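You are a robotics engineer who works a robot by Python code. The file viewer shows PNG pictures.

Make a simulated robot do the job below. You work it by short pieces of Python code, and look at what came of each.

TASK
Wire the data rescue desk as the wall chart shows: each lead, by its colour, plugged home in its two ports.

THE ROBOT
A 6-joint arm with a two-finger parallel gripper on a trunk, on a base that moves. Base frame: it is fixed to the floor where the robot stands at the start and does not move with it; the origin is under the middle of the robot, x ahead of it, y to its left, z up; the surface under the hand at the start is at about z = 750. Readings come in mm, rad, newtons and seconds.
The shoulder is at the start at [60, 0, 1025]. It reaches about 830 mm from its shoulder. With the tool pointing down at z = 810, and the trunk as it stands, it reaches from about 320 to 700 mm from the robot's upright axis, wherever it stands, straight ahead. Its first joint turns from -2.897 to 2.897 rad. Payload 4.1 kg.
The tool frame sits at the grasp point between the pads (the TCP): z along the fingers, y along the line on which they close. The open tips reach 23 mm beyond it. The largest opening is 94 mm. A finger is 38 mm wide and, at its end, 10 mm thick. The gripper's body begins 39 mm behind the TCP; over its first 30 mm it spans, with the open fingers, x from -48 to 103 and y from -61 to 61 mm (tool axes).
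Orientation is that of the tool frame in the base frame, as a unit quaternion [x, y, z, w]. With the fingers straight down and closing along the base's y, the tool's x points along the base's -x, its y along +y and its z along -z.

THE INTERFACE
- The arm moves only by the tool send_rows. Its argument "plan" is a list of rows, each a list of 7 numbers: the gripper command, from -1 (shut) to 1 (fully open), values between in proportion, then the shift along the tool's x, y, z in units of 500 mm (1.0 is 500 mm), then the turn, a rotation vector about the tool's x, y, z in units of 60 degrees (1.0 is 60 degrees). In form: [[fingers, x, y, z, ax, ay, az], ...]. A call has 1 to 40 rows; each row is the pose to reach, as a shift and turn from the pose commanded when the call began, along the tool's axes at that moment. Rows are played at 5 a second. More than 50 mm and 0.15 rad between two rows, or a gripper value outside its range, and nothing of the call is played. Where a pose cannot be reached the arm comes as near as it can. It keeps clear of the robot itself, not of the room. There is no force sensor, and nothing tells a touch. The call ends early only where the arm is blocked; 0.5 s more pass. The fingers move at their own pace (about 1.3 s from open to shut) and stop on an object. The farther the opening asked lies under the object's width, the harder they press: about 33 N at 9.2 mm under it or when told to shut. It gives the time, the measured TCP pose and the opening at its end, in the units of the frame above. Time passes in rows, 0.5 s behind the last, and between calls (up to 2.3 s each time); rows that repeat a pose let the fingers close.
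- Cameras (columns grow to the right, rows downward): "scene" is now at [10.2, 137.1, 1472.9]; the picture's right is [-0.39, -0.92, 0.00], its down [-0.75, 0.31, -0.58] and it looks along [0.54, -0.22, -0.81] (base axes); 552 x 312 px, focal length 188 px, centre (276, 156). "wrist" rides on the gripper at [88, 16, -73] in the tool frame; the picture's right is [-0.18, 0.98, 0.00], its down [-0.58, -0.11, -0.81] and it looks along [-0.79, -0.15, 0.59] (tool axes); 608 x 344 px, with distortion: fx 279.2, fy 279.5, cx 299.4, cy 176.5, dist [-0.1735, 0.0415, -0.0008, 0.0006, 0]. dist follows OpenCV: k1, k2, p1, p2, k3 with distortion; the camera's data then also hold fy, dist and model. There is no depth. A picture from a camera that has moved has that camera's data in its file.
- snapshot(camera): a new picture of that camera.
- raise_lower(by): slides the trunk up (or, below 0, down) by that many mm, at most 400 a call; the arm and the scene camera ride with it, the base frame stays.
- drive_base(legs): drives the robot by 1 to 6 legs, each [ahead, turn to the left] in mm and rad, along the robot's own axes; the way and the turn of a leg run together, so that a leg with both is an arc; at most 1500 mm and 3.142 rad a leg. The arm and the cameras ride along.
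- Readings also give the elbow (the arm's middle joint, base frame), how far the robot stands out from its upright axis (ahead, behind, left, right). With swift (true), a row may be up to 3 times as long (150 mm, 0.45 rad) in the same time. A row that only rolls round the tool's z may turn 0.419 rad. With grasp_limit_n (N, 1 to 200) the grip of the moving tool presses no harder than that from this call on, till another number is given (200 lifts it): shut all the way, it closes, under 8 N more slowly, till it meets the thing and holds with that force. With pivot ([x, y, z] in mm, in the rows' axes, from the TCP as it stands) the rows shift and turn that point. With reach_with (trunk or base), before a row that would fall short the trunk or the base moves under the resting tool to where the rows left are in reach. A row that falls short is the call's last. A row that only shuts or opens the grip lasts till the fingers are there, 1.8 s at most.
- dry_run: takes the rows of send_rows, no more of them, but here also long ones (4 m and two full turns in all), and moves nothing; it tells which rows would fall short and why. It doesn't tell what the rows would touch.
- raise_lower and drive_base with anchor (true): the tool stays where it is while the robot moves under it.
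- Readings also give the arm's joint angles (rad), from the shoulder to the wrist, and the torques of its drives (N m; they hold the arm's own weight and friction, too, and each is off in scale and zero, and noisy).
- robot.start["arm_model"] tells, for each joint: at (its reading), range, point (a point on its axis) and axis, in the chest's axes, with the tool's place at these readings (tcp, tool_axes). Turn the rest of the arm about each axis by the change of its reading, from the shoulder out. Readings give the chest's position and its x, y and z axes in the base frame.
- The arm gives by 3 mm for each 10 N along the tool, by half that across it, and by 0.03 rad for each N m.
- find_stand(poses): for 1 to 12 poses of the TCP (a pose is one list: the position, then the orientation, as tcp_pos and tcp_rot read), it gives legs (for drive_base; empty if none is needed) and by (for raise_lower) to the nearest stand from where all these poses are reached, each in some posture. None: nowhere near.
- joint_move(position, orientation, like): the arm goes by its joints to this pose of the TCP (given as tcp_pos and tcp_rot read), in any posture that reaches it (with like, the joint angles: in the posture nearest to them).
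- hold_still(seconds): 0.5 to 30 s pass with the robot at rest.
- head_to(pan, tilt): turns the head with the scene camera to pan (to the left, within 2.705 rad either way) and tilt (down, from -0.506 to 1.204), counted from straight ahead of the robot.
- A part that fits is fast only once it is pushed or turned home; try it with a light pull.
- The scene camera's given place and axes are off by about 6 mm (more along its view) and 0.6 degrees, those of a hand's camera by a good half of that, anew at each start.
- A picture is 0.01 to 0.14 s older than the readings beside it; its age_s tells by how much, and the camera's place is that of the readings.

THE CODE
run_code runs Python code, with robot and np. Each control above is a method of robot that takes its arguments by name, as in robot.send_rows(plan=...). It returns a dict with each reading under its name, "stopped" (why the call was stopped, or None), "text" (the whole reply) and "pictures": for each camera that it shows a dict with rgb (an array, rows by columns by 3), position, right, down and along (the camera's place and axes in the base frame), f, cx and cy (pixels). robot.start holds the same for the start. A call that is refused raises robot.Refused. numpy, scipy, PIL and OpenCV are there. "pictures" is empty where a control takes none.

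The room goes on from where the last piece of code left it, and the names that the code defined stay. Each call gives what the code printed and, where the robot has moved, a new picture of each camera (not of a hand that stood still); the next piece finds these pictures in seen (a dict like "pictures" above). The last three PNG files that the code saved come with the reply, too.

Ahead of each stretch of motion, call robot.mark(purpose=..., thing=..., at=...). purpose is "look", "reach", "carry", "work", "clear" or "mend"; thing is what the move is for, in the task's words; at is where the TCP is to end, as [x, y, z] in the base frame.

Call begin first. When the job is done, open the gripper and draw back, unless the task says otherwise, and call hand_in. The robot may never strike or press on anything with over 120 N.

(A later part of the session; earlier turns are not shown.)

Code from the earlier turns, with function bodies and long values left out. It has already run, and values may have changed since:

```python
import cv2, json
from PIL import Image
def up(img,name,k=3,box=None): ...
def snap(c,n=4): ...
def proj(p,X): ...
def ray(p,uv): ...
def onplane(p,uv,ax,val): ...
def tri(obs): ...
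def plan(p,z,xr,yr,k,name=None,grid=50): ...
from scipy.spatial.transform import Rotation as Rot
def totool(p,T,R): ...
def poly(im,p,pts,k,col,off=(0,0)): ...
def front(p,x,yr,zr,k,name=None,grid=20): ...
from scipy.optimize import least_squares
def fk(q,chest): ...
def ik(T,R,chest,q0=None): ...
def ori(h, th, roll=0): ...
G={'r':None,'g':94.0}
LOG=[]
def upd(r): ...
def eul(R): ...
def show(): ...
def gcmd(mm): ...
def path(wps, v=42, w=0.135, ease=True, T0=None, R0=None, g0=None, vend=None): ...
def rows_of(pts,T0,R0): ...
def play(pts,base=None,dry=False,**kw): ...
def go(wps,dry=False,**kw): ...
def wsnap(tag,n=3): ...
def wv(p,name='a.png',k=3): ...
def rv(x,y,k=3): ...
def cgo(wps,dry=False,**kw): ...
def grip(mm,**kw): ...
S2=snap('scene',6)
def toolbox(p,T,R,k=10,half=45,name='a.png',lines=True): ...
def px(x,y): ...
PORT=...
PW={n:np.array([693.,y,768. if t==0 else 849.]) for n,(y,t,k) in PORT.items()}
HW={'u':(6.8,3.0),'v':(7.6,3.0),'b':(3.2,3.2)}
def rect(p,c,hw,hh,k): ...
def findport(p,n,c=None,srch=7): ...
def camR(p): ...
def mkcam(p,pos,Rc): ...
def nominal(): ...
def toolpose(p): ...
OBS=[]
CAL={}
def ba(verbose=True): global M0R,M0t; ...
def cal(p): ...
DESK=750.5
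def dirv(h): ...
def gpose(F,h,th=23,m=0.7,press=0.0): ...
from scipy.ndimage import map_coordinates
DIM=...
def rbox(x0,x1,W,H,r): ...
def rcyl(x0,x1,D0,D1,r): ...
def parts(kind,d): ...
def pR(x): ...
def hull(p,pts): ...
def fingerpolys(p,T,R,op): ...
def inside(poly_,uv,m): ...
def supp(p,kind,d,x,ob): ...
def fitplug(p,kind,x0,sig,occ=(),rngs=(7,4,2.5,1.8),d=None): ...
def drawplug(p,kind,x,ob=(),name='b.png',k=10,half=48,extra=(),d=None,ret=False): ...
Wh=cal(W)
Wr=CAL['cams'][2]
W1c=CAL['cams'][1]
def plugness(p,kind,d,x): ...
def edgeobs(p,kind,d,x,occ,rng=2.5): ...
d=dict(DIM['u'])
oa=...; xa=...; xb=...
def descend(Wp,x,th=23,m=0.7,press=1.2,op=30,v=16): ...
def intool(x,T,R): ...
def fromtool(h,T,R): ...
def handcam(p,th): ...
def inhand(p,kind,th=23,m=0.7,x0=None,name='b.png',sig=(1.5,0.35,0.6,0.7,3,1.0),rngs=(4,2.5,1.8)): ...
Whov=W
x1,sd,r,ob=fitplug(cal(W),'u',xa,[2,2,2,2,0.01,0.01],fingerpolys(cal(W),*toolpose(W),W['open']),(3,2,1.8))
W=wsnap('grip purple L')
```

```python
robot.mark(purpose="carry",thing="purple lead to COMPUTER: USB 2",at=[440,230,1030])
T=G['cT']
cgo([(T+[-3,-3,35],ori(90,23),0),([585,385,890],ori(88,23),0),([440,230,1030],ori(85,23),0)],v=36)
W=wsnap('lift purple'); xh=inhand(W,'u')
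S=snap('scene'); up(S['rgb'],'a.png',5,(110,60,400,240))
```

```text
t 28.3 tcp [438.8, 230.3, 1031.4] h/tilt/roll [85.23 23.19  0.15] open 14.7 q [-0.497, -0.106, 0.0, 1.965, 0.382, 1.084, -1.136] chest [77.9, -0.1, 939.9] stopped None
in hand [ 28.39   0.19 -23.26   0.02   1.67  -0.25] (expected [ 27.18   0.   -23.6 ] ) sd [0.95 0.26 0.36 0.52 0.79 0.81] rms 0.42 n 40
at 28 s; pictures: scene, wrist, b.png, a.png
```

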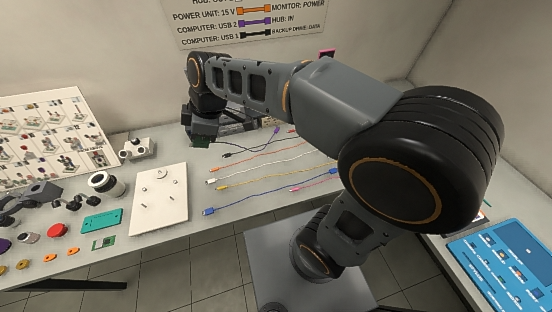

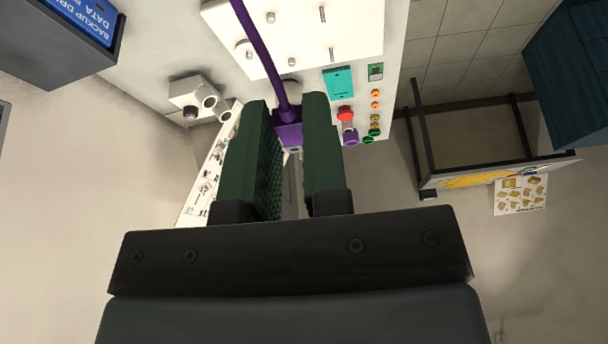

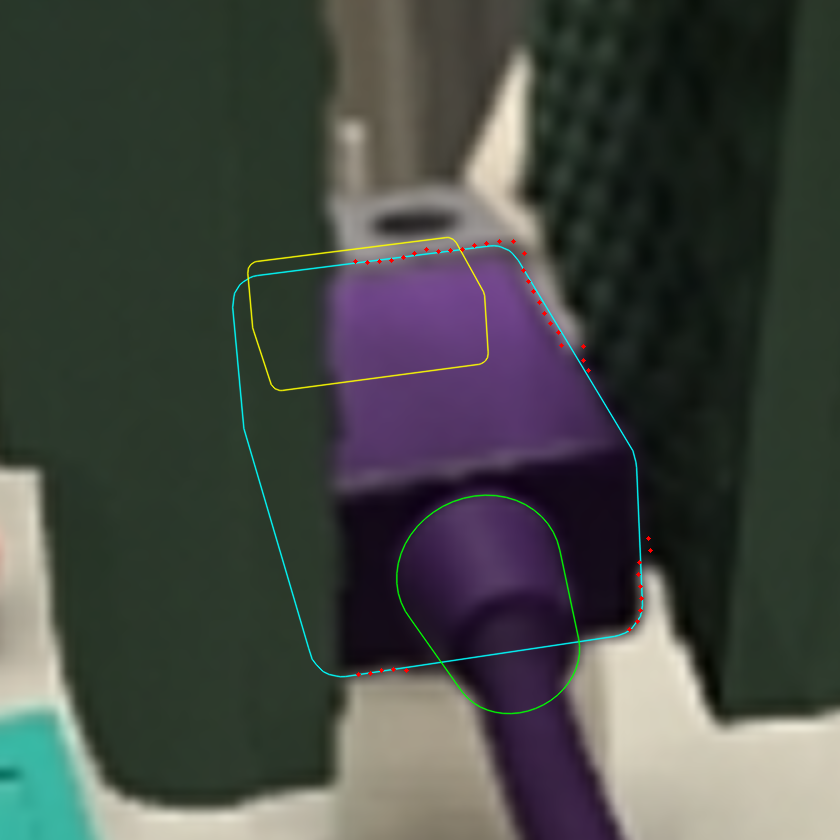

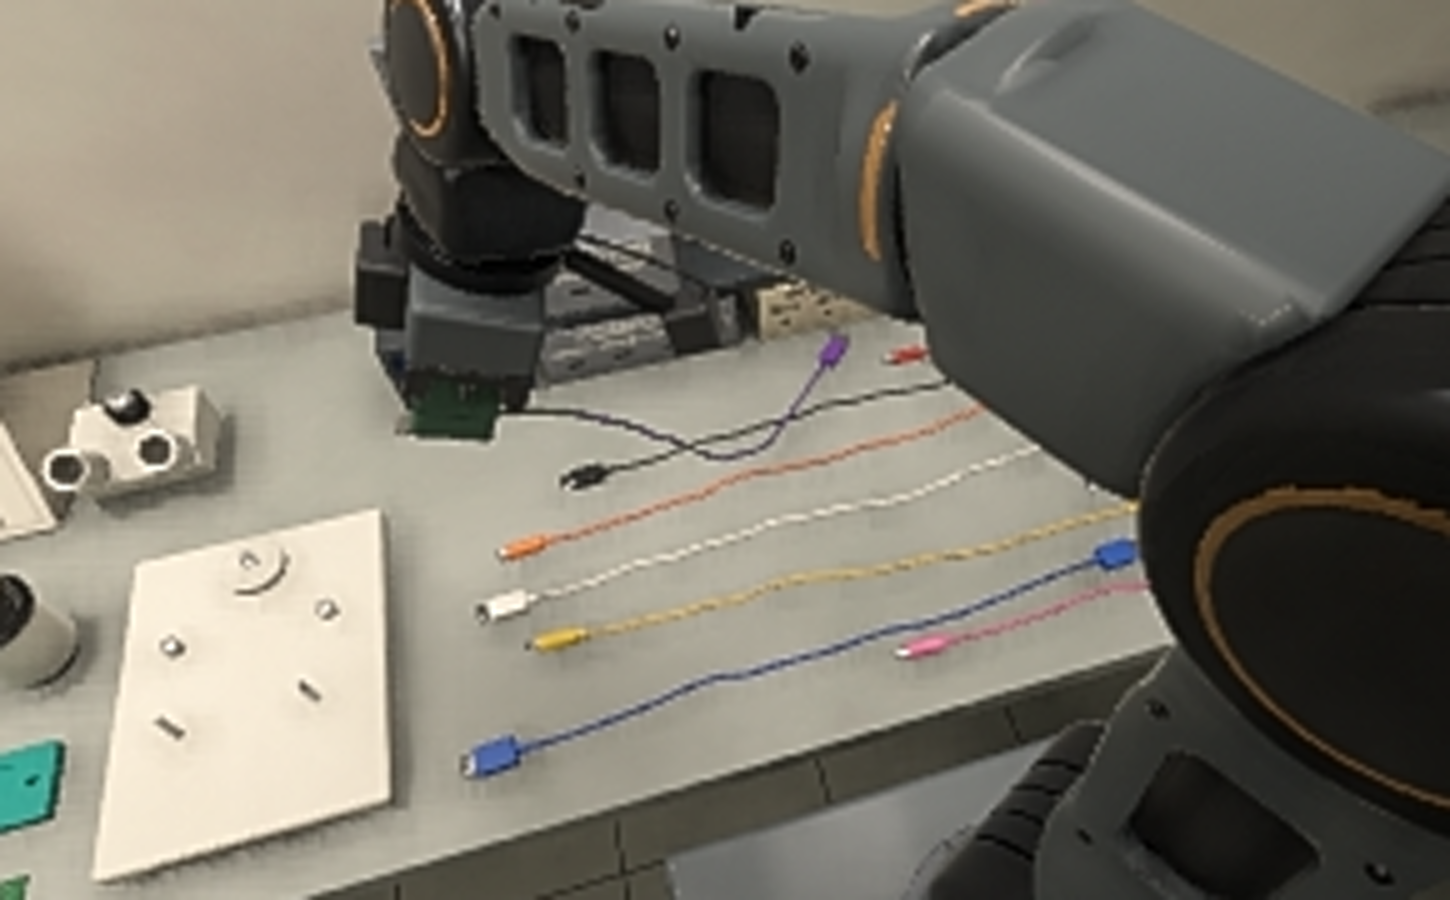

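```python
S4=S
W0c=CAL['cams'][0]
plan(W0c,755.5,(320,700),(-760,300),1.7,'a.png')
init={'blackR':('u',611,-297,-87),'orangeR':('b',564,-237,-85),'whiteR':('u',503,-219,-87),'greenL':('u',453,-202,90),'greenR':('u',474,-716,-87),'yellowR':('b',420,-251,-90),'blueR':('v',385,-199,-88),'pinkL':('b',354,3,90),'pinkR':('b',351,-513,-88),'blackL':('u',581,215,92)}
PL0={}; ims=[]
for n,(k,x,y,h) in init.items():
    z,sd,r,ob=fitplug(W0c,k,[x,y,DESK+DIM[k]['H']/2,h,0,0],[8,8,0.01,8,0.01,0.01],(),(4,3,2,1.5)); PL0[n]=z; print(n,z[:4],r.std().round(2),len(r))
    ims.append(drawplug(W0c,k,z,ob,k=7,half=25,ret=True))
Image.fromarray(np.vstack([np.hstack(ims[:5]),np.hstack(ims[5:])])).save('b.png')
```

```text
blackR [ 609.74 -296.19  755.5   -87.01] 0.14 30
orangeR [ 560.47 -238.84  756.5   -90.  ] 0.16 28
whiteR [ 503.12 -219.55  755.5   -87.01] 0.55 35
greenL [ 450.72 -204.83  755.5    91.93] 0.18 37
greenR [ 476.09 -716.66  755.5   -87.24] 0.47 28
yellowR [ 417.59 -253.1   756.5   -90.25] 0.39 36
blueR [ 382.86 -201.1   755.75  -88.05] 0.26 49
pinkL [351.78  -2.22 756.5  107.19] 1.05 18
pinkR [ 350.94 -510.36  756.5   -87.94] 0.29 35
blackL [576.06 212.63 755.5   91.99] 0.41 31
at 28 s; pictures: a.png, b.png
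```

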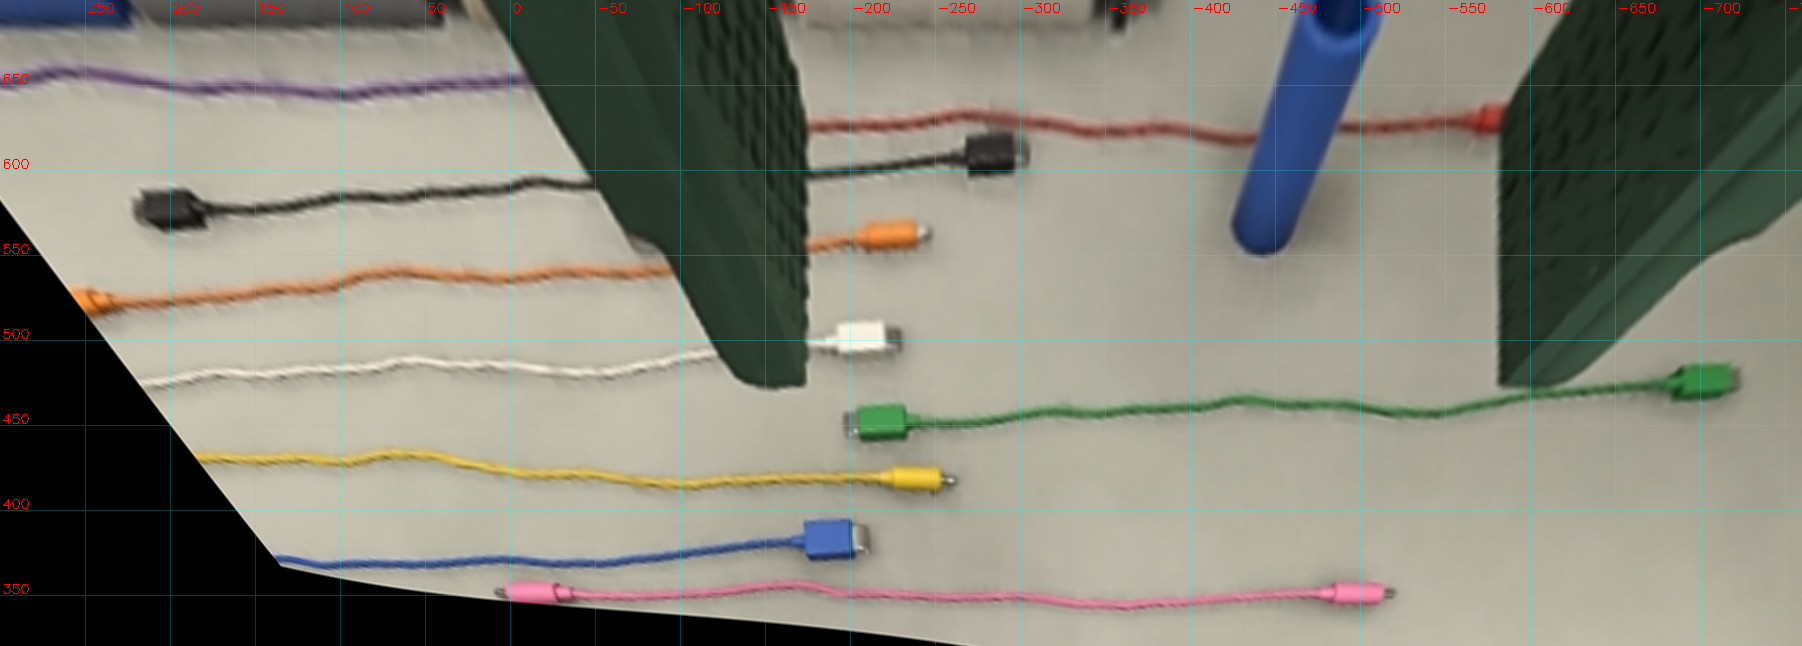

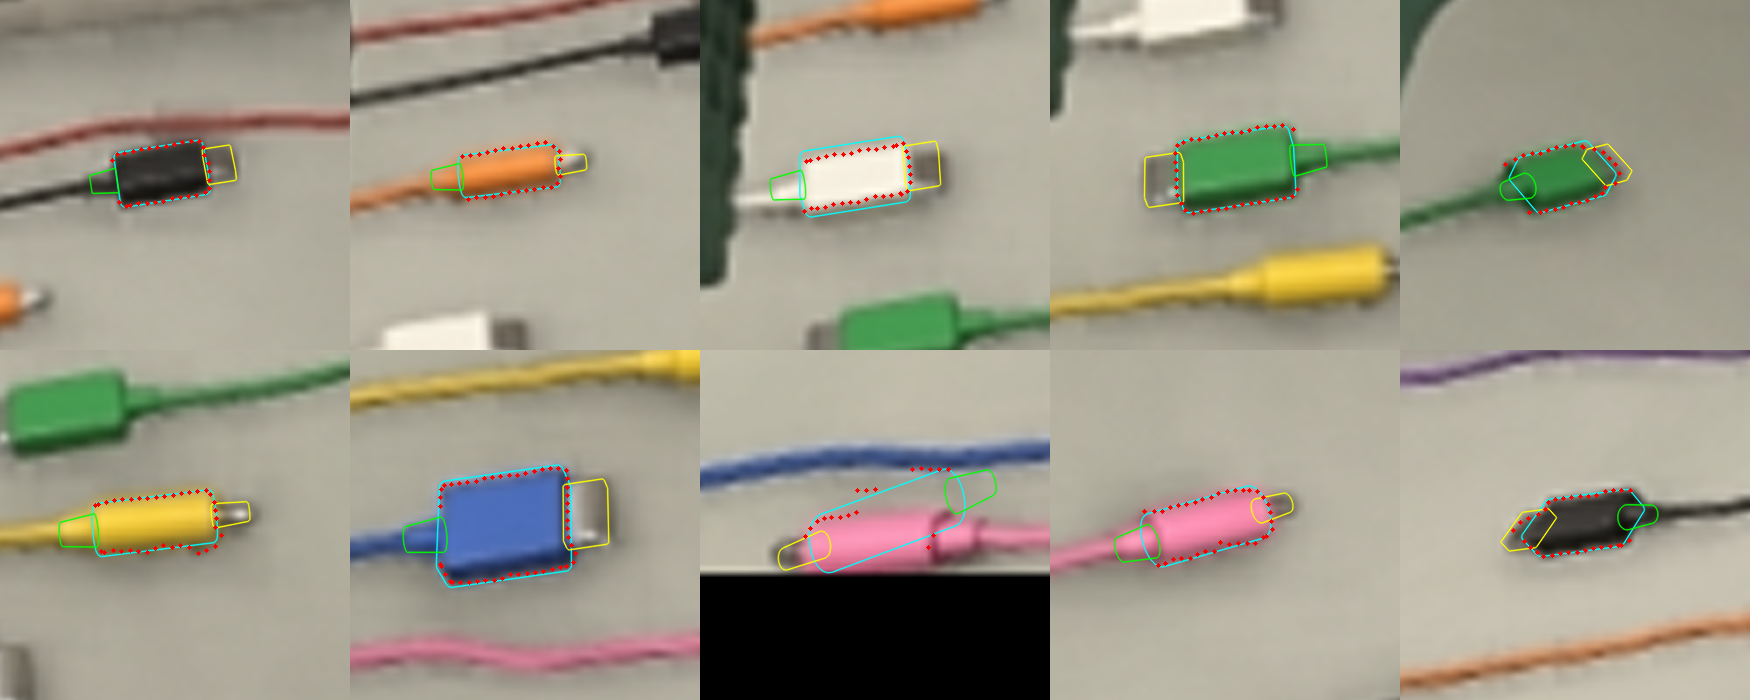

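```python
pairs=[((670,448.2),(655.5,442)),((665.9,-37.6),(654,-39)),((587.6,203),(576.5,199)),((616.5,-281),(609,-282.5)),((569.4,-225.3),(560.5,-225)),((508.2,-207.6),(502,-206)),((458.2,-215.9),(451,-218.5)),((424.7,-234.7),(417.6,-239.4)),((389.4,-184.7),(382.4,-187.4)),((359.4,-13.5),(351.5,-13)),((355.3,-491),(350.4,-496.6))]
SX=np.zeros(6)
def scal(p,z=None):
    z=SX if z is None else z; Rc=camR(p); return mkcam(p,p['position']+Rc@z[:3],Rc@Rot.from_rotvec(z[3:]/1000).as_matrix())
s=least_squares(lambda z:np.r_[np.concatenate([(proj(scal(S2,z),np.r_[b,755.5])-proj(S2,np.r_[a,755]))/0.3 for a,b in pairs]),z[:3]/6,z[3:]/10],np.zeros(6)); SX=s.x; print(SX,s.fun[:-6].std())
def splan(name='a.png',xr=(310,730),yr=(-480,400),k=2,z=755):
    S=scal(snap('scene',4)); G['S']=S; plan(S,z,xr,yr,k,name); return S
robot.mark(purpose="carry",thing="purple lead to COMPUTER: USB 2",at=[405,235,1080])
cgo([([405,235,1080],ori(80,23),0)],v=25)
splan()
```

```text
[-3.4   1.62 -0.93 -6.23  9.55 -6.9 ] 0.9361049941619615
t 29.7 tcp [404.0, 235.5, 1081.4] h/tilt/roll [80.3  23.01 -0.09] open 14.7 q [-0.583, -0.229, 0.0, 1.93, 0.314, 1.171, -0.901] chest [77.9, -0.1, 939.9] stopped None
at 30 s; pictures: scene, wrist, a.png
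```

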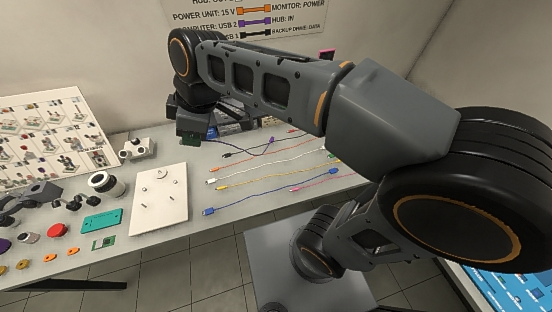

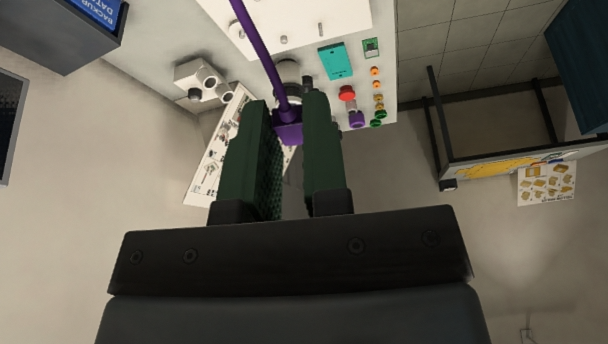

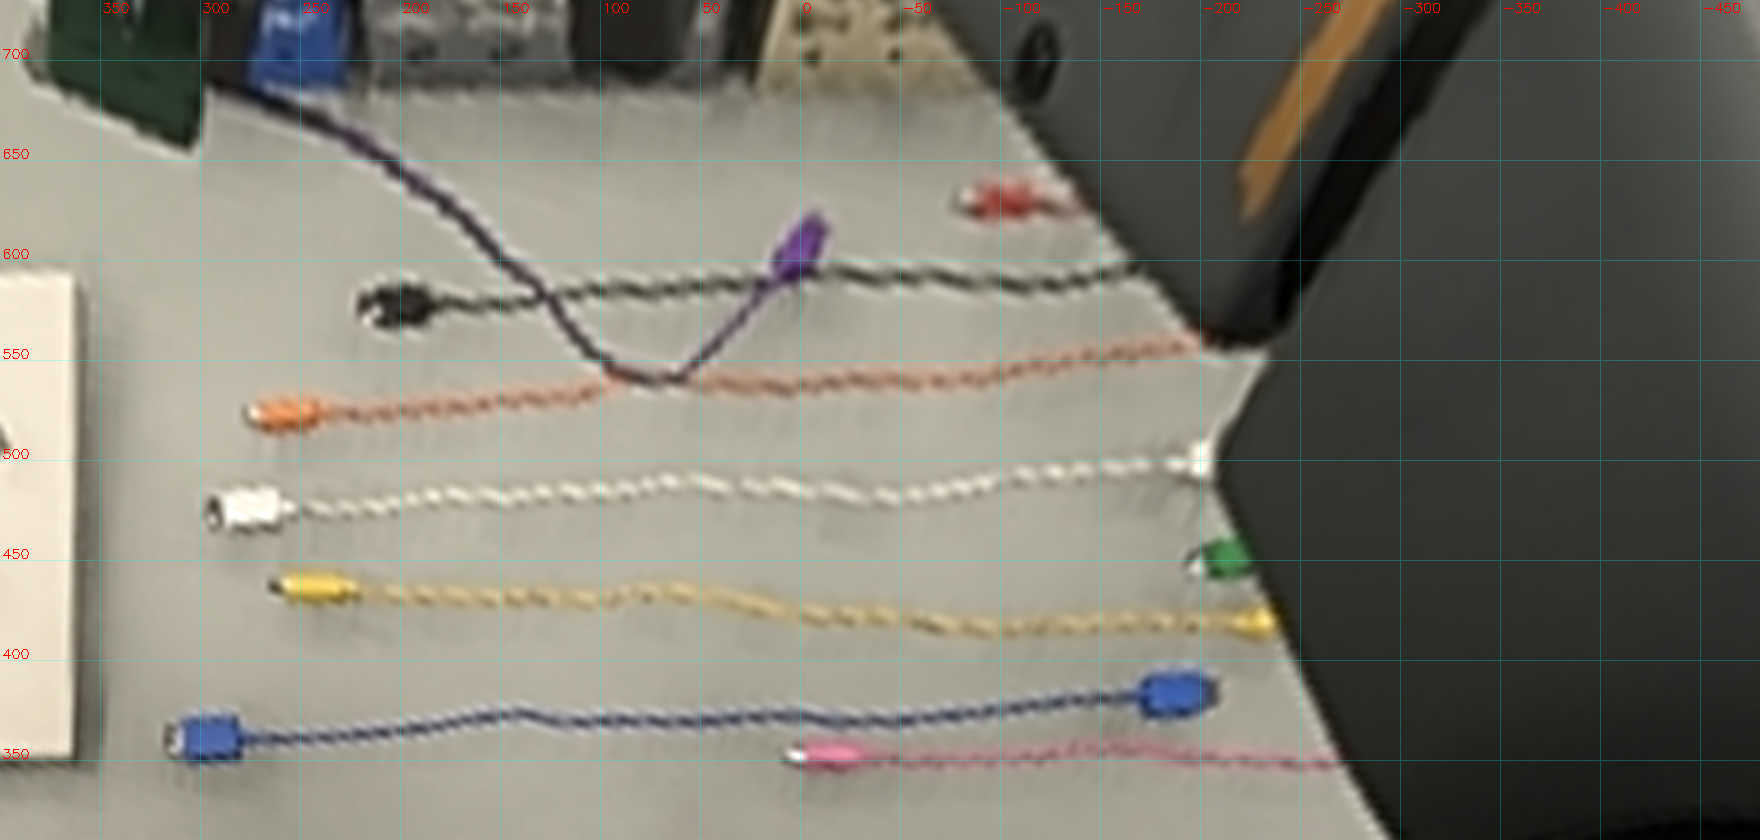

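```python
xhand=np.array([27.7,0.1,-23.5,0,0.8,0])
def tcp_for(port,xh,kind,gap):
    # TCP so that the plug's tip stands gap mm before the face, on the port's axis
    tip=xh[:3]+pR(xh)@np.array([DIM[kind]['tl'],0,0]); return PW[port]-tip-[gap,0,0]
Tst=tcp_for('c_usb2',xhand,'u',16); print(Tst)
robot.mark(purpose="carry",thing="purple lead to COMPUTER: USB 2",at=list(Tst))
cgo([([500,225,915],ori(45,23),0),([590,115,825],ori(10,23),0),(Tst+[0,0,1],ori(0,23),0)],v=36)
W=wsnap('standoff usb2'); xh=inhand(W,'u'); wv(W,'c.png')
splan()
for n in PORT:
    d=findport(cal(W),n)
    if d and d['sc']>0.7: print('  ',n,(d['X']-PW[n]),round(float(d['sc']),2),np.round(d['size'],1))
```

```text
[637.29  67.38 793.91]
t 33.2 tcp [636.7, 67.7, 796.1] h/tilt/roll [ 0.27 22.96  0.18] open 14.7 q [-0.155, 0.529, 0.0, 1.904, -0.187, 0.318, 0.318] chest [77.9, -0.1, 939.9] stopped None
in hand [ 27.95  -0.01 -23.23  -0.52   1.23   0.37] (expected [ 27.18   0.   -23.6 ] ) sd [0.99 0.22 0.35 0.46 0.94 0.87] rms 0.50 n 40
   c_usb1 [0.   0.28 0.49] 0.96 [13.   5.3]
   c_vid [0.   0.14 0.54] 0.95 [14.9  5.2]
   c_pow [ 0.   -0.13  0.57] 0.96 [6.1 6. ]
   p12 [ 0.   -0.38  0.72] 0.98 [7.1 6.9]
   p19 [ 0.   -0.46  0.8 ] 0.99 [6.9 6.7]
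   p15 [ 0.   -0.53  0.82] 0.98 [6.9 6.8]
   p5 [0.   3.35 0.88] 0.98 [7.  6.9]
   h_pow [ 0.   -0.87  0.97] 0.97 [7.2 7.1]
   m_vid [0.   0.28 0.8 ] 0.96 [15.   5.4]
   chip [0.   4.88 1.12] 0.84 [12.5  5. ]
at 33 s; pictures: scene, wrist, b.png, c.png, a.png
```

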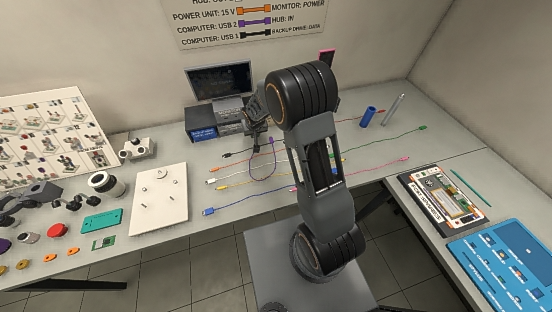

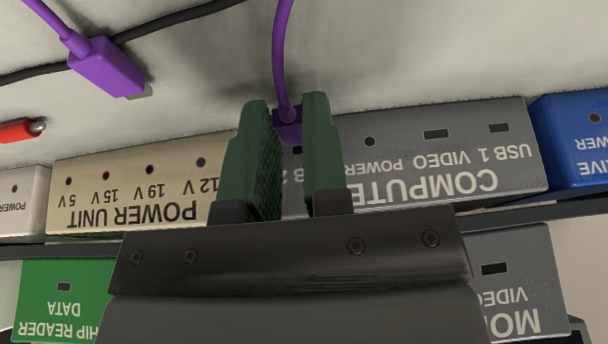

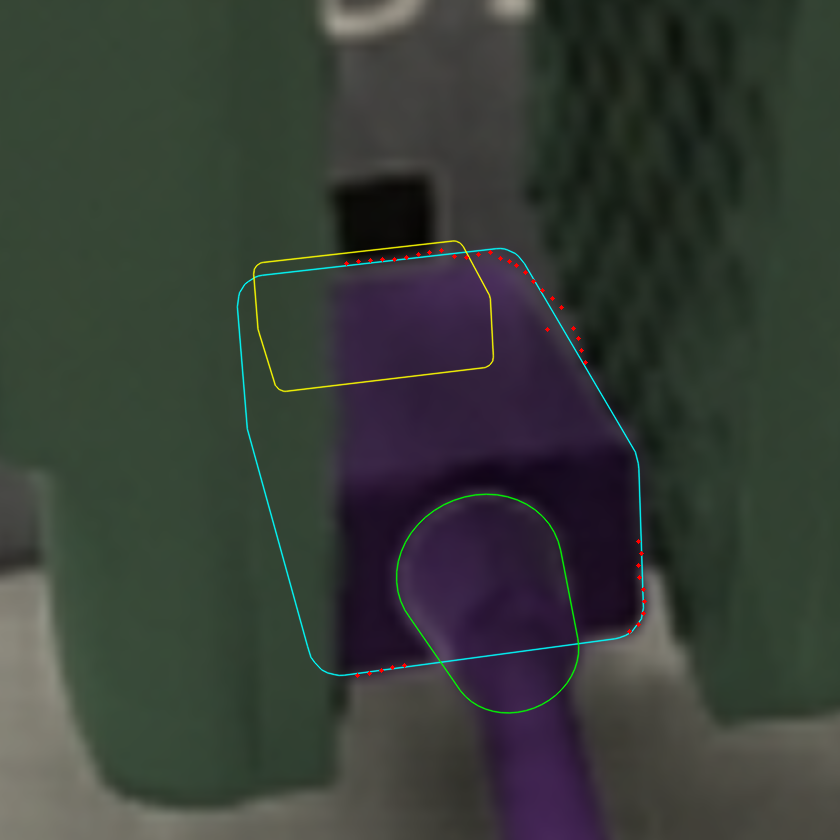

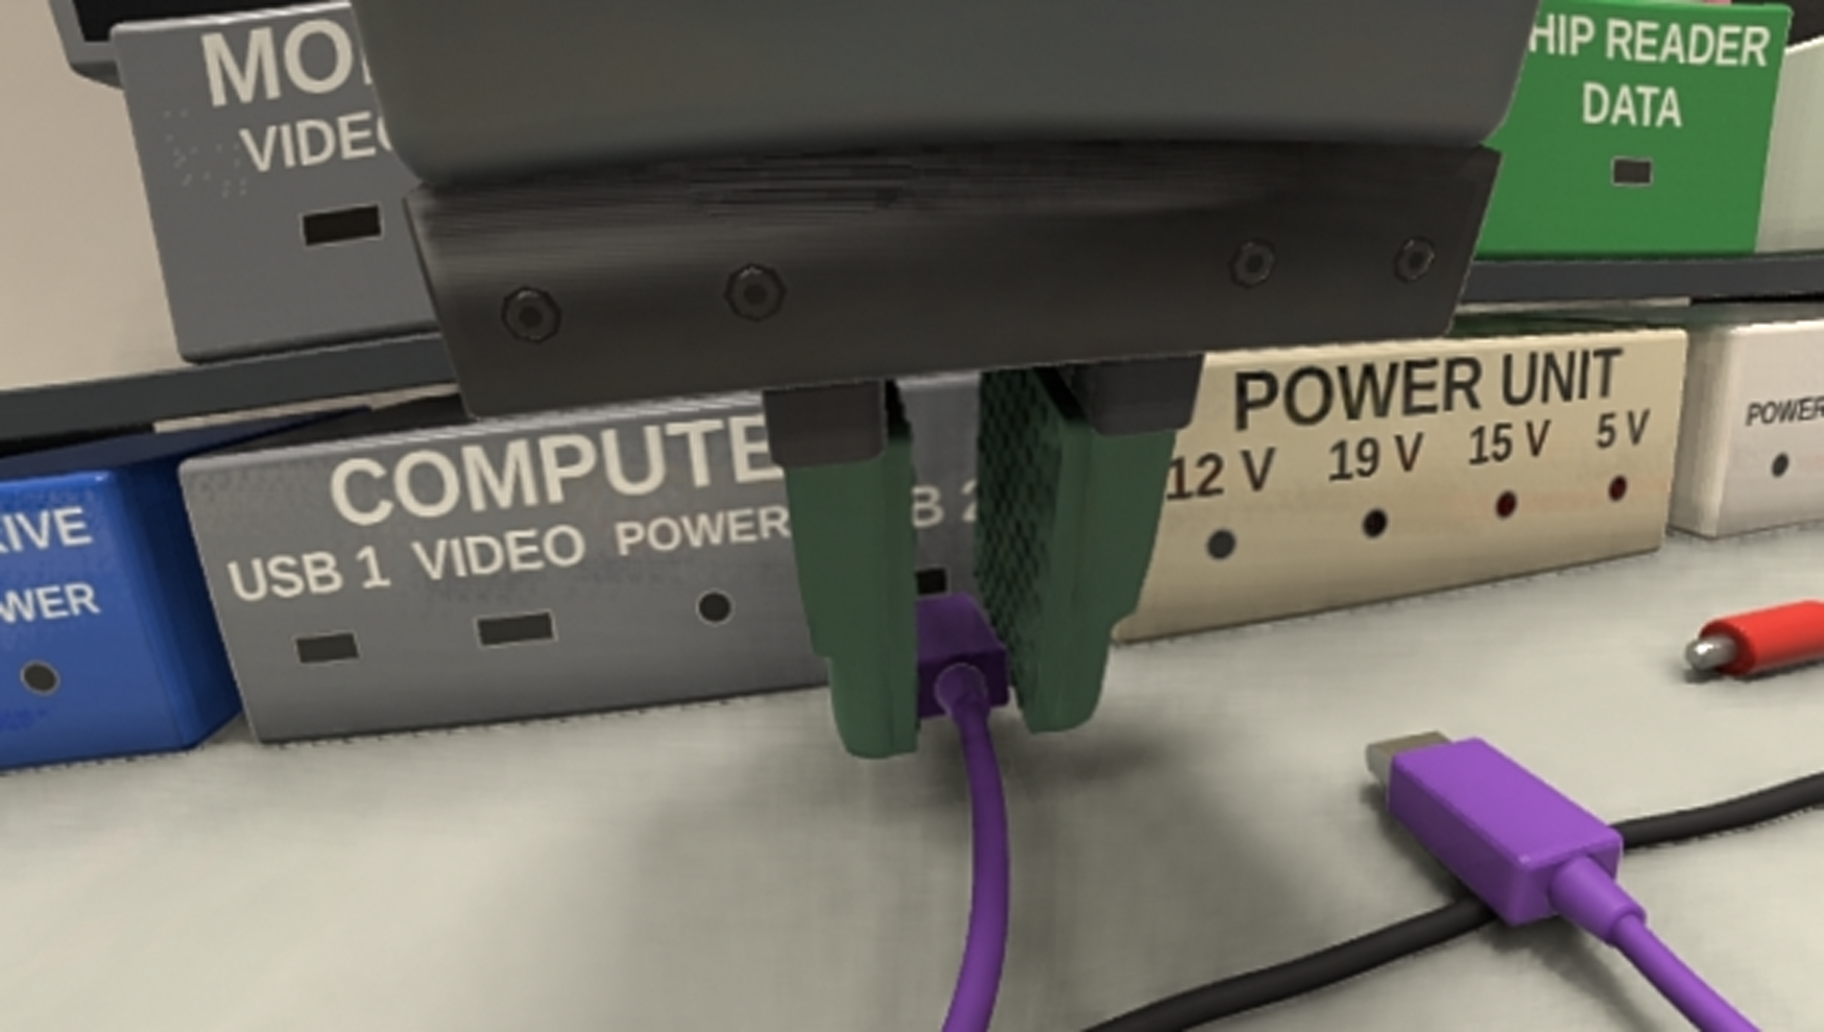

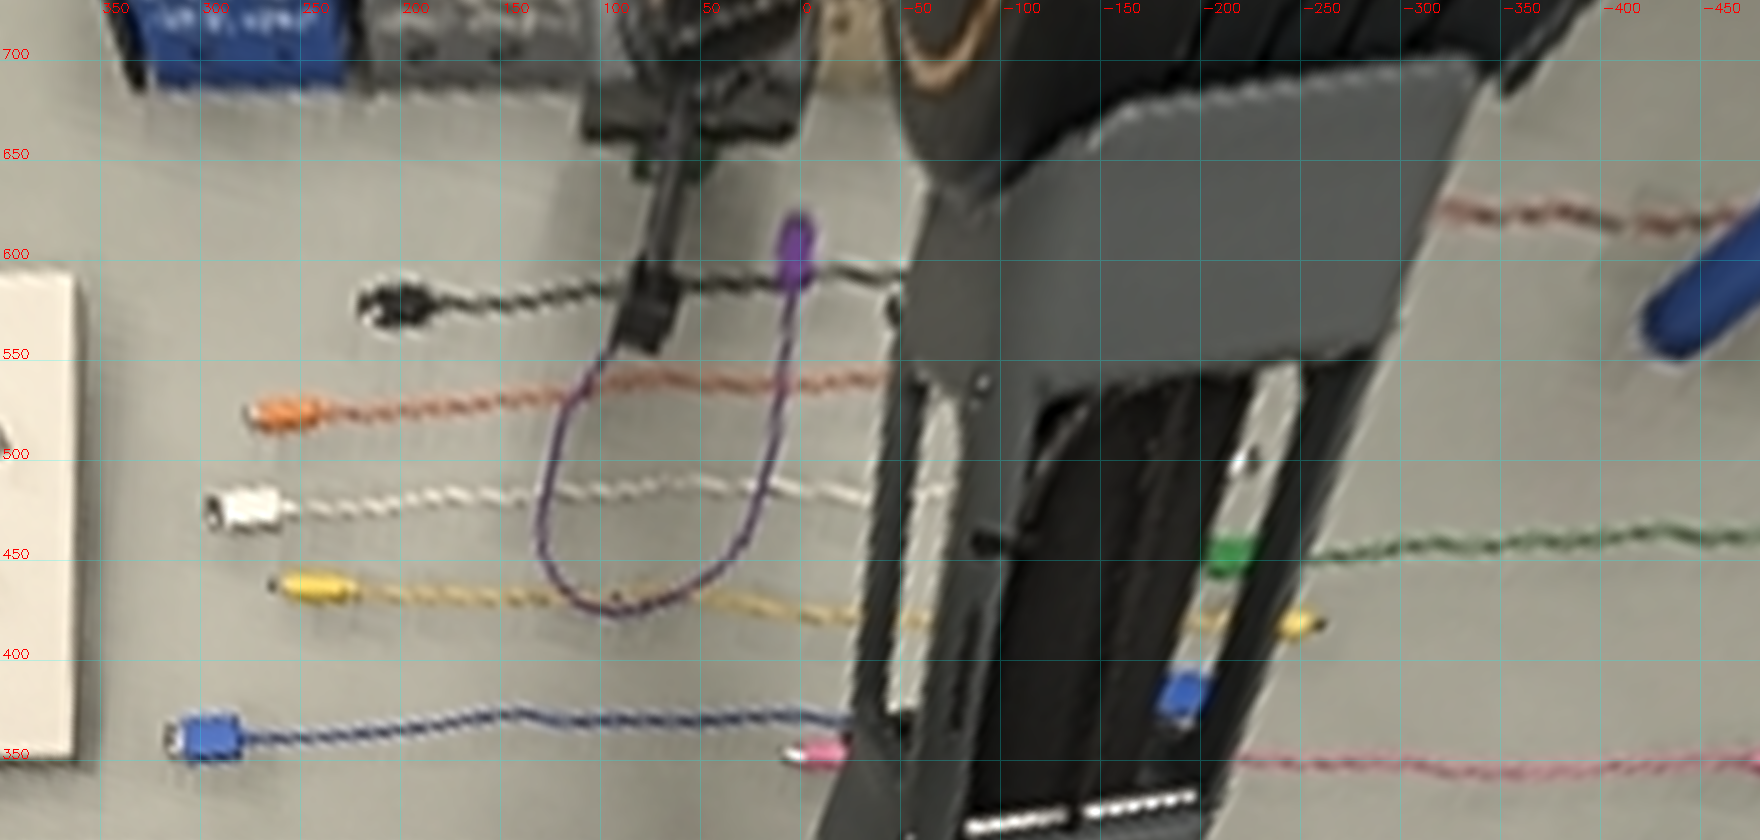

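```python
USED=set()
def addobs(p,thr=0.93,skip=(),c=None):
    i=[j for j,q in enumerate(LOG) if q is p][0]; c=cal(p) if c is None else c; got=[]
    OBS[:]=[o for o in OBS if o[0]!=i]
    for n in PORT:
        if n in USED or n in skip: continue
        d=findport(c,n)
        if d is None or d['sc']<(thr if n not in('chip','bk_data','bk_pow') else thr-0.1): continue
        a,b=HW[PORT[n][2]]
        if abs(d['size'][0]-2*a)>1.3 or abs(d['size'][1]-2*b)>1.2: continue
        OBS.append((i,n,d['uv'])); got.append(n)
    return i,got
i,got=addobs(W); print(got); s=ba()
for n in PW: print(n,PW[n],end='; ')
def pnp(p,skip=(),thr=0.92,verbose=True):
    T0,R0=toolpose(p); c=cal(p); ob=[]
    for it in range(2):
        ob=[]
        for n in PORT:
            if n in USED or n in skip: continue
            d=findport(c,n,srch=4)
            if d is None or d['sc']<(thr if n not in('chip','bk_data','bk_pow') else thr-0.1): continue
            a,b=HW[PORT[n][2]]
            if abs(d['size'][0]-2*a)>1.3 or abs(d['size'][1]-2*b)>1.2: continue
            ob.append((n,PW[n],d['uv']))
        def cam(z):
            R=Rot.from_rotvec(z[3:]/1000).as_matrix()@R0; T=T0+z[:3]; return T,R,mkcam(p,T+R@CAL['Mt'],R@CAL['MR'])
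        f=lambda z:np.r_[np.array([(proj(cam(z)[2],X)-uv)/0.15 for n,X,uv in ob]).ravel(),z[:3]/0.55,z[3:]/1.5]
        s=least_squares(f,np.zeros(6),loss='soft_l1',f_scale=2); T,R,c=cam(s.x)
    if verbose: print('pnp',[o[0] for o in ob],'corr',s.x,'rms %.2f'%(s.fun[:-6].std()*0.15 if ob else 0),'T',T,'eul',eul(R),'T-cmd',T-G['cT'])
    return T,R,c
def tipw(T,R,xh,kind,th=23):
    Rp=R@ori(0,th).T; return T+Rp@(xh[:3]+pR(xh)@np.array([DIM[kind]['tl'],0,0])),Rot.from_matrix(Rp@pR(xh)).as_euler('ZYX',degrees=True)*[1,-1,1]
T,R,c=pnp(W)
xs=[inhand(q,'u',name=None) for q in LOG[-3:]]
for x in xs: print(tipw(T,R,x,'u')[0]-PW['c_usb2'],tipw(T,R,x,'u')[1])
```

```text
['c_usb1', 'c_vid', 'c_pow', 'p12', 'p19', 'p15', 'p5', 'h_pow', 'm_vid', 'chip']
mount [ 89.86  19.3  -72.89] [ 2.71  2.27 -0.19 -4.45 -0.18 -9.84] sd [0.48 0.22 0.71 0.81 1.64 1.41]
face [-4.26  0.55 -0.02  1.07  1.27] [0.6  1.61 0.24 0.77 0.74] fing [-0.53 -0.05  1.09]
rms 0.034 0.41 pose corr rms [0.18 0.18 0.21 0.39 0.13 0.7 ]
bk_data [688.9  297.88 771.07]; bk_pow [688.88 257.15 771.07]; c_usb1 [688.85 190.7  771.07]; c_vid [688.82 149.63 771.07]; c_pow [688.8  108.57 771.07]; c_usb2 [688.78  67.4  771.07]; p12 [688.74  -1.67 771.07]; p19 [688.72 -42.76 771.07]; p15 [688.7  -83.82 771.07]; p5 [ 688.67 -124.87  771.07]; h_pow [ 688.64 -194.13  771.07]; h_in [ 688.61 -235.17  771.07]; h_out1 [ 688.59 -276.25  771.07]; h_out2 [ 688.57 -317.4   771.07]; m_vid [688.81 169.75 853.27]; m_pow [688.79 128.61 853.27]; chip [ 688.65 -121.41  853.27]; dock [ 688.57 -271.67  853.27]; pnp ['c_usb1', 'c_vid', 'c_pow', 'p12', 'p19', 'p15', 'p5', 'h_pow', 'm_vid', 'chip'] corr [ 0.25  0.01 -0.36  0.78  0.13 -0.27] rms 0.02 T [636.84  67.74 795.86] eul [ 0.2  22.95  0.17] T-cmd [-0.45  0.35  0.95]
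in hand [ 27.72   0.2  -23.65  -0.24   1.06  -0.01] (expected [ 27.18   0.   -23.6 ] ) sd [0.95 0.25 0.36 0.53 0.88 0.94] rms 0.39 n 37
in hand [ 28.42   0.19 -23.26   0.03   1.71  -0.17] (expected [ 27.18   0.   -23.6 ] ) sd [0.97 0.21 0.35 0.47 0.81 0.84] rms 0.42 n 40
in hand [ 27.97  -0.   -23.23  -0.52   1.22   0.37] (expected [ 27.18   0.   -23.6 ] ) sd [0.99 0.22 0.35 0.47 0.94 0.87] rms 0.49 n 40
[-15.94   0.7    1.26] [-0.04  1.01  0.16]
[-15.24   0.73   1.74] [0.22 1.67 0.  ]
[-15.7    0.46   1.7 ] [-0.32  1.17  0.54]
at 33 s; pictures: none, as the robot has not moved
```

```python
robot.mark(purpose="work",thing="purple plug into COMPUTER: USB 2",at=[661,67,794])
cgo([(G['cT']+[13.5,-0.6,-1.5],ori(0,23),0)],v=7)
W=wsnap('mouth usb2'); xh=inhand(W,'u'); T,R,c=pnp(W)
print(tipw(T,R,xhand,'u')[0]-PW['c_usb2'],G['r']['joint torques'])
```

```text
t 34.4 tcp [651.2, 68.7, 794.0] h/tilt/roll [ 0.27 22.96  0.18] open 14.7 q [-0.152, 0.562, 0.0, 1.85, -0.169, 0.339, 0.297] chest [78.0, -0.1, 939.9] stopped None
in hand [ 27.94   0.2  -23.47  -0.03   0.39  -0.  ] (expected [ 27.18   0.   -23.6 ] ) sd [0.95 0.25 0.35 0.54 0.73 0.85] rms 0.28 n 39
pnp ['c_usb1', 'c_vid', 'c_pow', 'p12', 'p19', 'p15', 'p5', 'm_vid', 'chip'] corr [-0.09  0.16 -0.09  0.64  0.49  0.3 ] rms 0.04 T [650.19  68.5  794.95] eul [ 0.24 22.91  0.18] T-cmd [-0.6   1.71  1.54]
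[-2.63  1.43  0.44] [0.15, -22.25, -0.26, -4.2, -0.14, -0.66, 0.01]
at 34 s; pictures: scene, wrist, b.png
```

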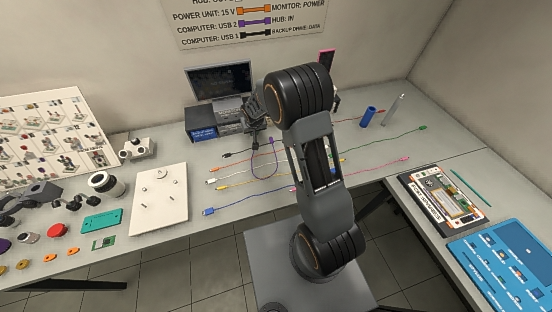

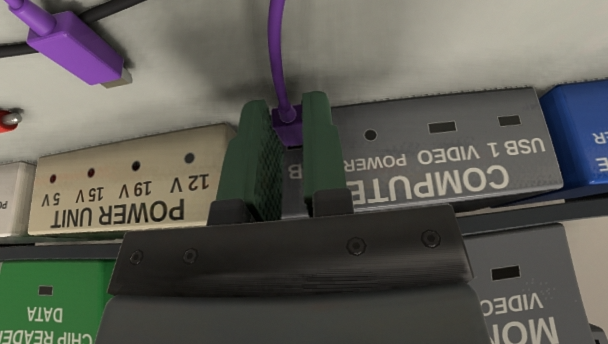

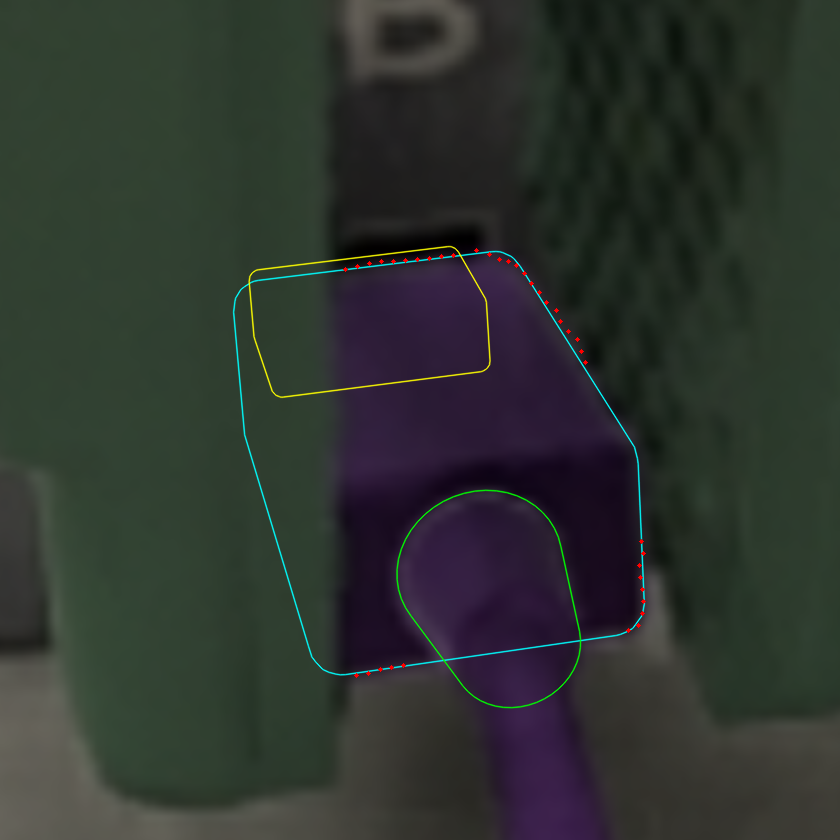

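```python
xhand=np.array([27.9,0.15,-23.5,0,0.5,0])
cgo([(G['cT']+[1.5,-1.5,-0.4],ori(0,23),0)],v=7)
W=wsnap('mouth usb2'); xh=inhand(W,'u'); T,R,c=pnp(W)
print(tipw(T,R,xhand,'u')[0]-PW['c_usb2'],G['r']['joint torques'])
```

```text
t 34.9 tcp [651.6, 67.2, 796.1] h/tilt/roll [ 0.25 23.18  0.07] open 14.7 q [-0.148, 0.565, 0.0, 1.847, -0.166, 0.335, 0.29] chest [77.7, -0.2, 940.0] stopped None
in hand [ 27.99   0.01 -23.23  -0.33   1.12   0.57] (expected [ 27.18   0.   -23.6 ] ) sd [0.98 0.21 0.34 0.46 0.93 0.9 ] rms 0.28 n 39
pnp ['c_usb1', 'c_vid', 'c_pow', 'p12', 'p19', 'p15', 'p5', 'm_vid', 'chip'] corr [ 0.19  0.34 -0.57  0.87  0.58  0.58] rms 0.04 T [651.43  67.25 794.93] eul [ 0.28 23.08  0.2 ] T-cmd [-0.86  1.97  1.92]
[-1.12  0.27  0.49] [1.01, -21.32, -0.28, -3.63, -0.15, -0.6, 0.02]
at 35 s; pictures: scene, wrist, b.png
```

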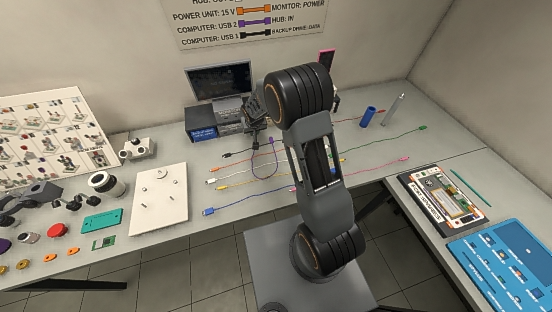

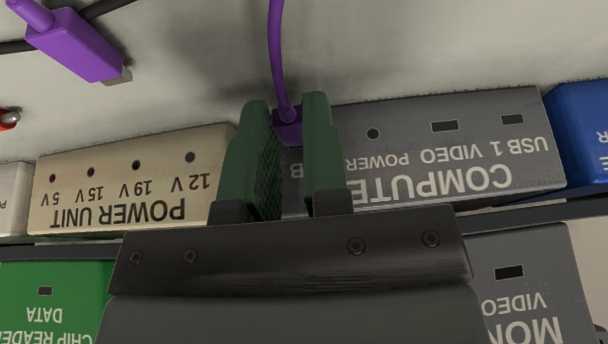

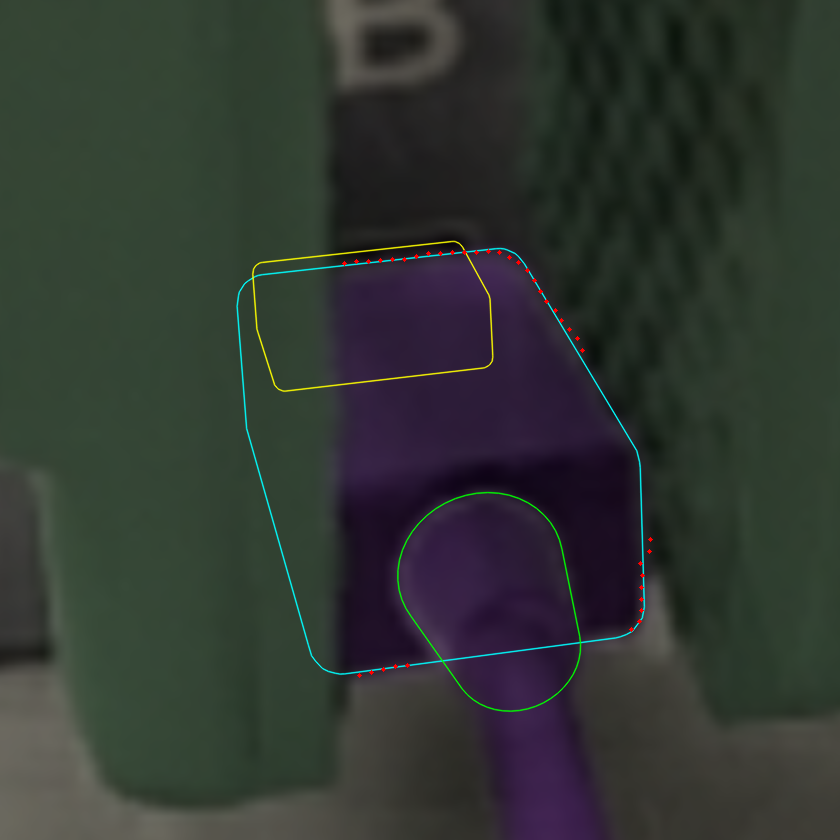

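```python
cgo([(G['cT']+[1.0,-0.1,-0.5],ori(0,23),0),(G['cT']+[7,-0.1,-0.5],ori(0,23),0)],v=2.5,ease=False)
W=wsnap('in usb2'); xh=inhand(W,'u'); T,R,c=pnp(W)
print(tipw(T,R,xhand,'u')[0]-PW['c_usb2'],G['r']['joint torques'])
```

```text
t 35.7 tcp [655.2, 66.5, 795.6] h/tilt/roll [ 0.22 22.73 -0.05] open 14.7 q [-0.147, 0.578, 0.0, 1.822, -0.155, 0.354, 0.276] chest [76.9, 0.5, 940.4] stopped None
in hand [ 28.07  -0.03 -23.22  -0.48   1.21   0.09] (expected [ 27.18   0.   -23.6 ] ) sd [0.97 0.21 0.35 0.47 0.8  0.85] rms 0.32 n 40
pnp ['c_usb1', 'c_vid', 'c_pow', 'p12', 'p19', 'p15', 'p5', 'm_vid', 'chip'] corr [ 0.64  0.25 -0.01  2.08 -0.17  0.71] rms 0.05 T [655.52  66.97 795.24] eul [ 0.34 22.73  0.11] T-cmd [-3.77  1.78  2.73]
[ 2.83 -0.02  0.57] [1.75, -20.92, -0.23, -5.88, -0.16, -2.05, -0.05]
at 36 s; pictures: scene, wrist, b.png
```

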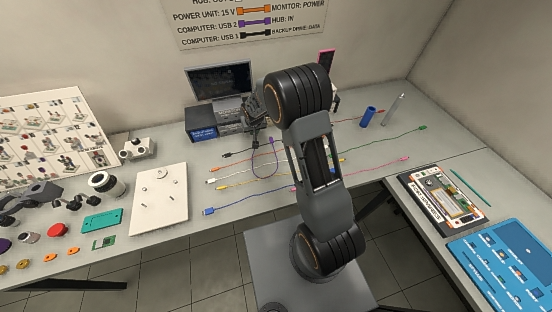

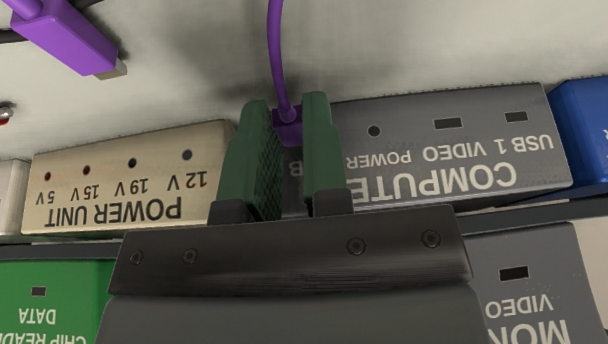

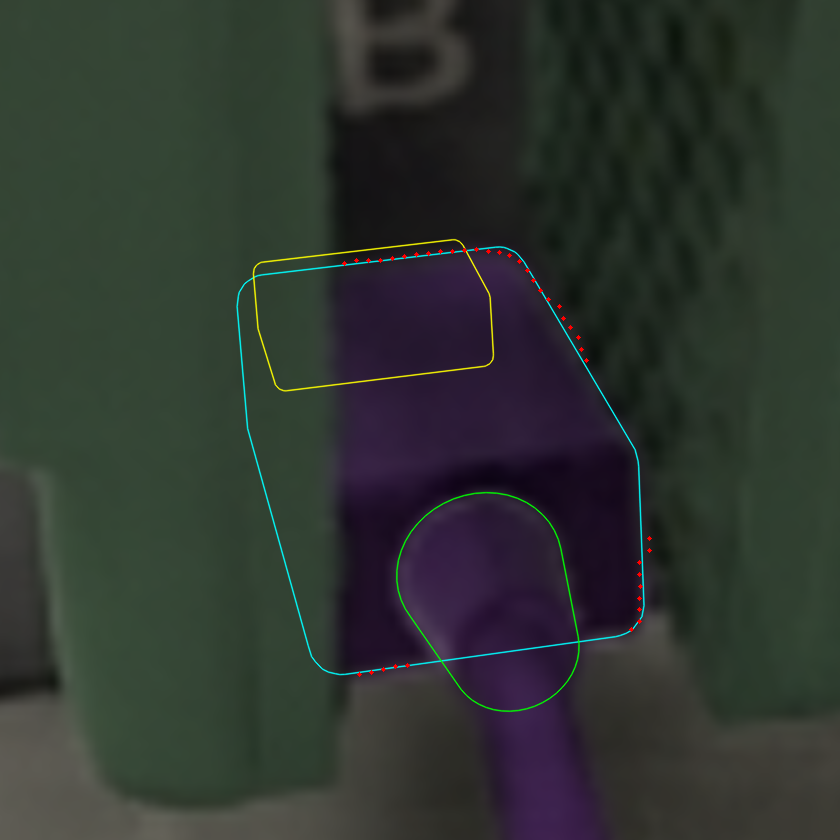

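```python
cgo([(G['cT']+[6,0,0],ori(0,23),0)],v=2.5,ease=False)
W=wsnap('in usb2'); xh=inhand(W,'u'); T,R,c=pnp(W)
print(tipw(T,R,xhand,'u')[0]-PW['c_usb2'],G['r']['joint torques'])
```

```text
t 36.5 tcp [660.9, 66.8, 795.9] h/tilt/roll [ 0.25 22.49  0.07] open 14.7 q [-0.147, 0.592, 0.0, 1.798, -0.152, 0.37, 0.274] chest [76.6, 0.4, 940.4] stopped None
in hand [ 27.62  -0.09 -23.15  -0.52   3.02   0.34] (expected [ 27.18   0.   -23.6 ] ) sd [0.98 0.21 0.34 0.44 0.95 0.82] rms 0.33 n 41
pnp ['c_usb1', 'c_vid', 'c_pow', 'p12', 'p19', 'p15', 'p5', 'm_vid', 'chip'] corr [-0.33 -0.52 -0.61  1.16 -0.55 -0.4 ] rms 0.06 T [660.01  67.02 795.35] eul [ 0.19 22.5   0.09] T-cmd [-5.28  1.84  2.85]
[ 7.22 -0.07  0.55] [0.87, -21.54, -0.25, -6.77, -0.26, -3.18, -0.11]
at 37 s; pictures: scene, wrist, b.png
```

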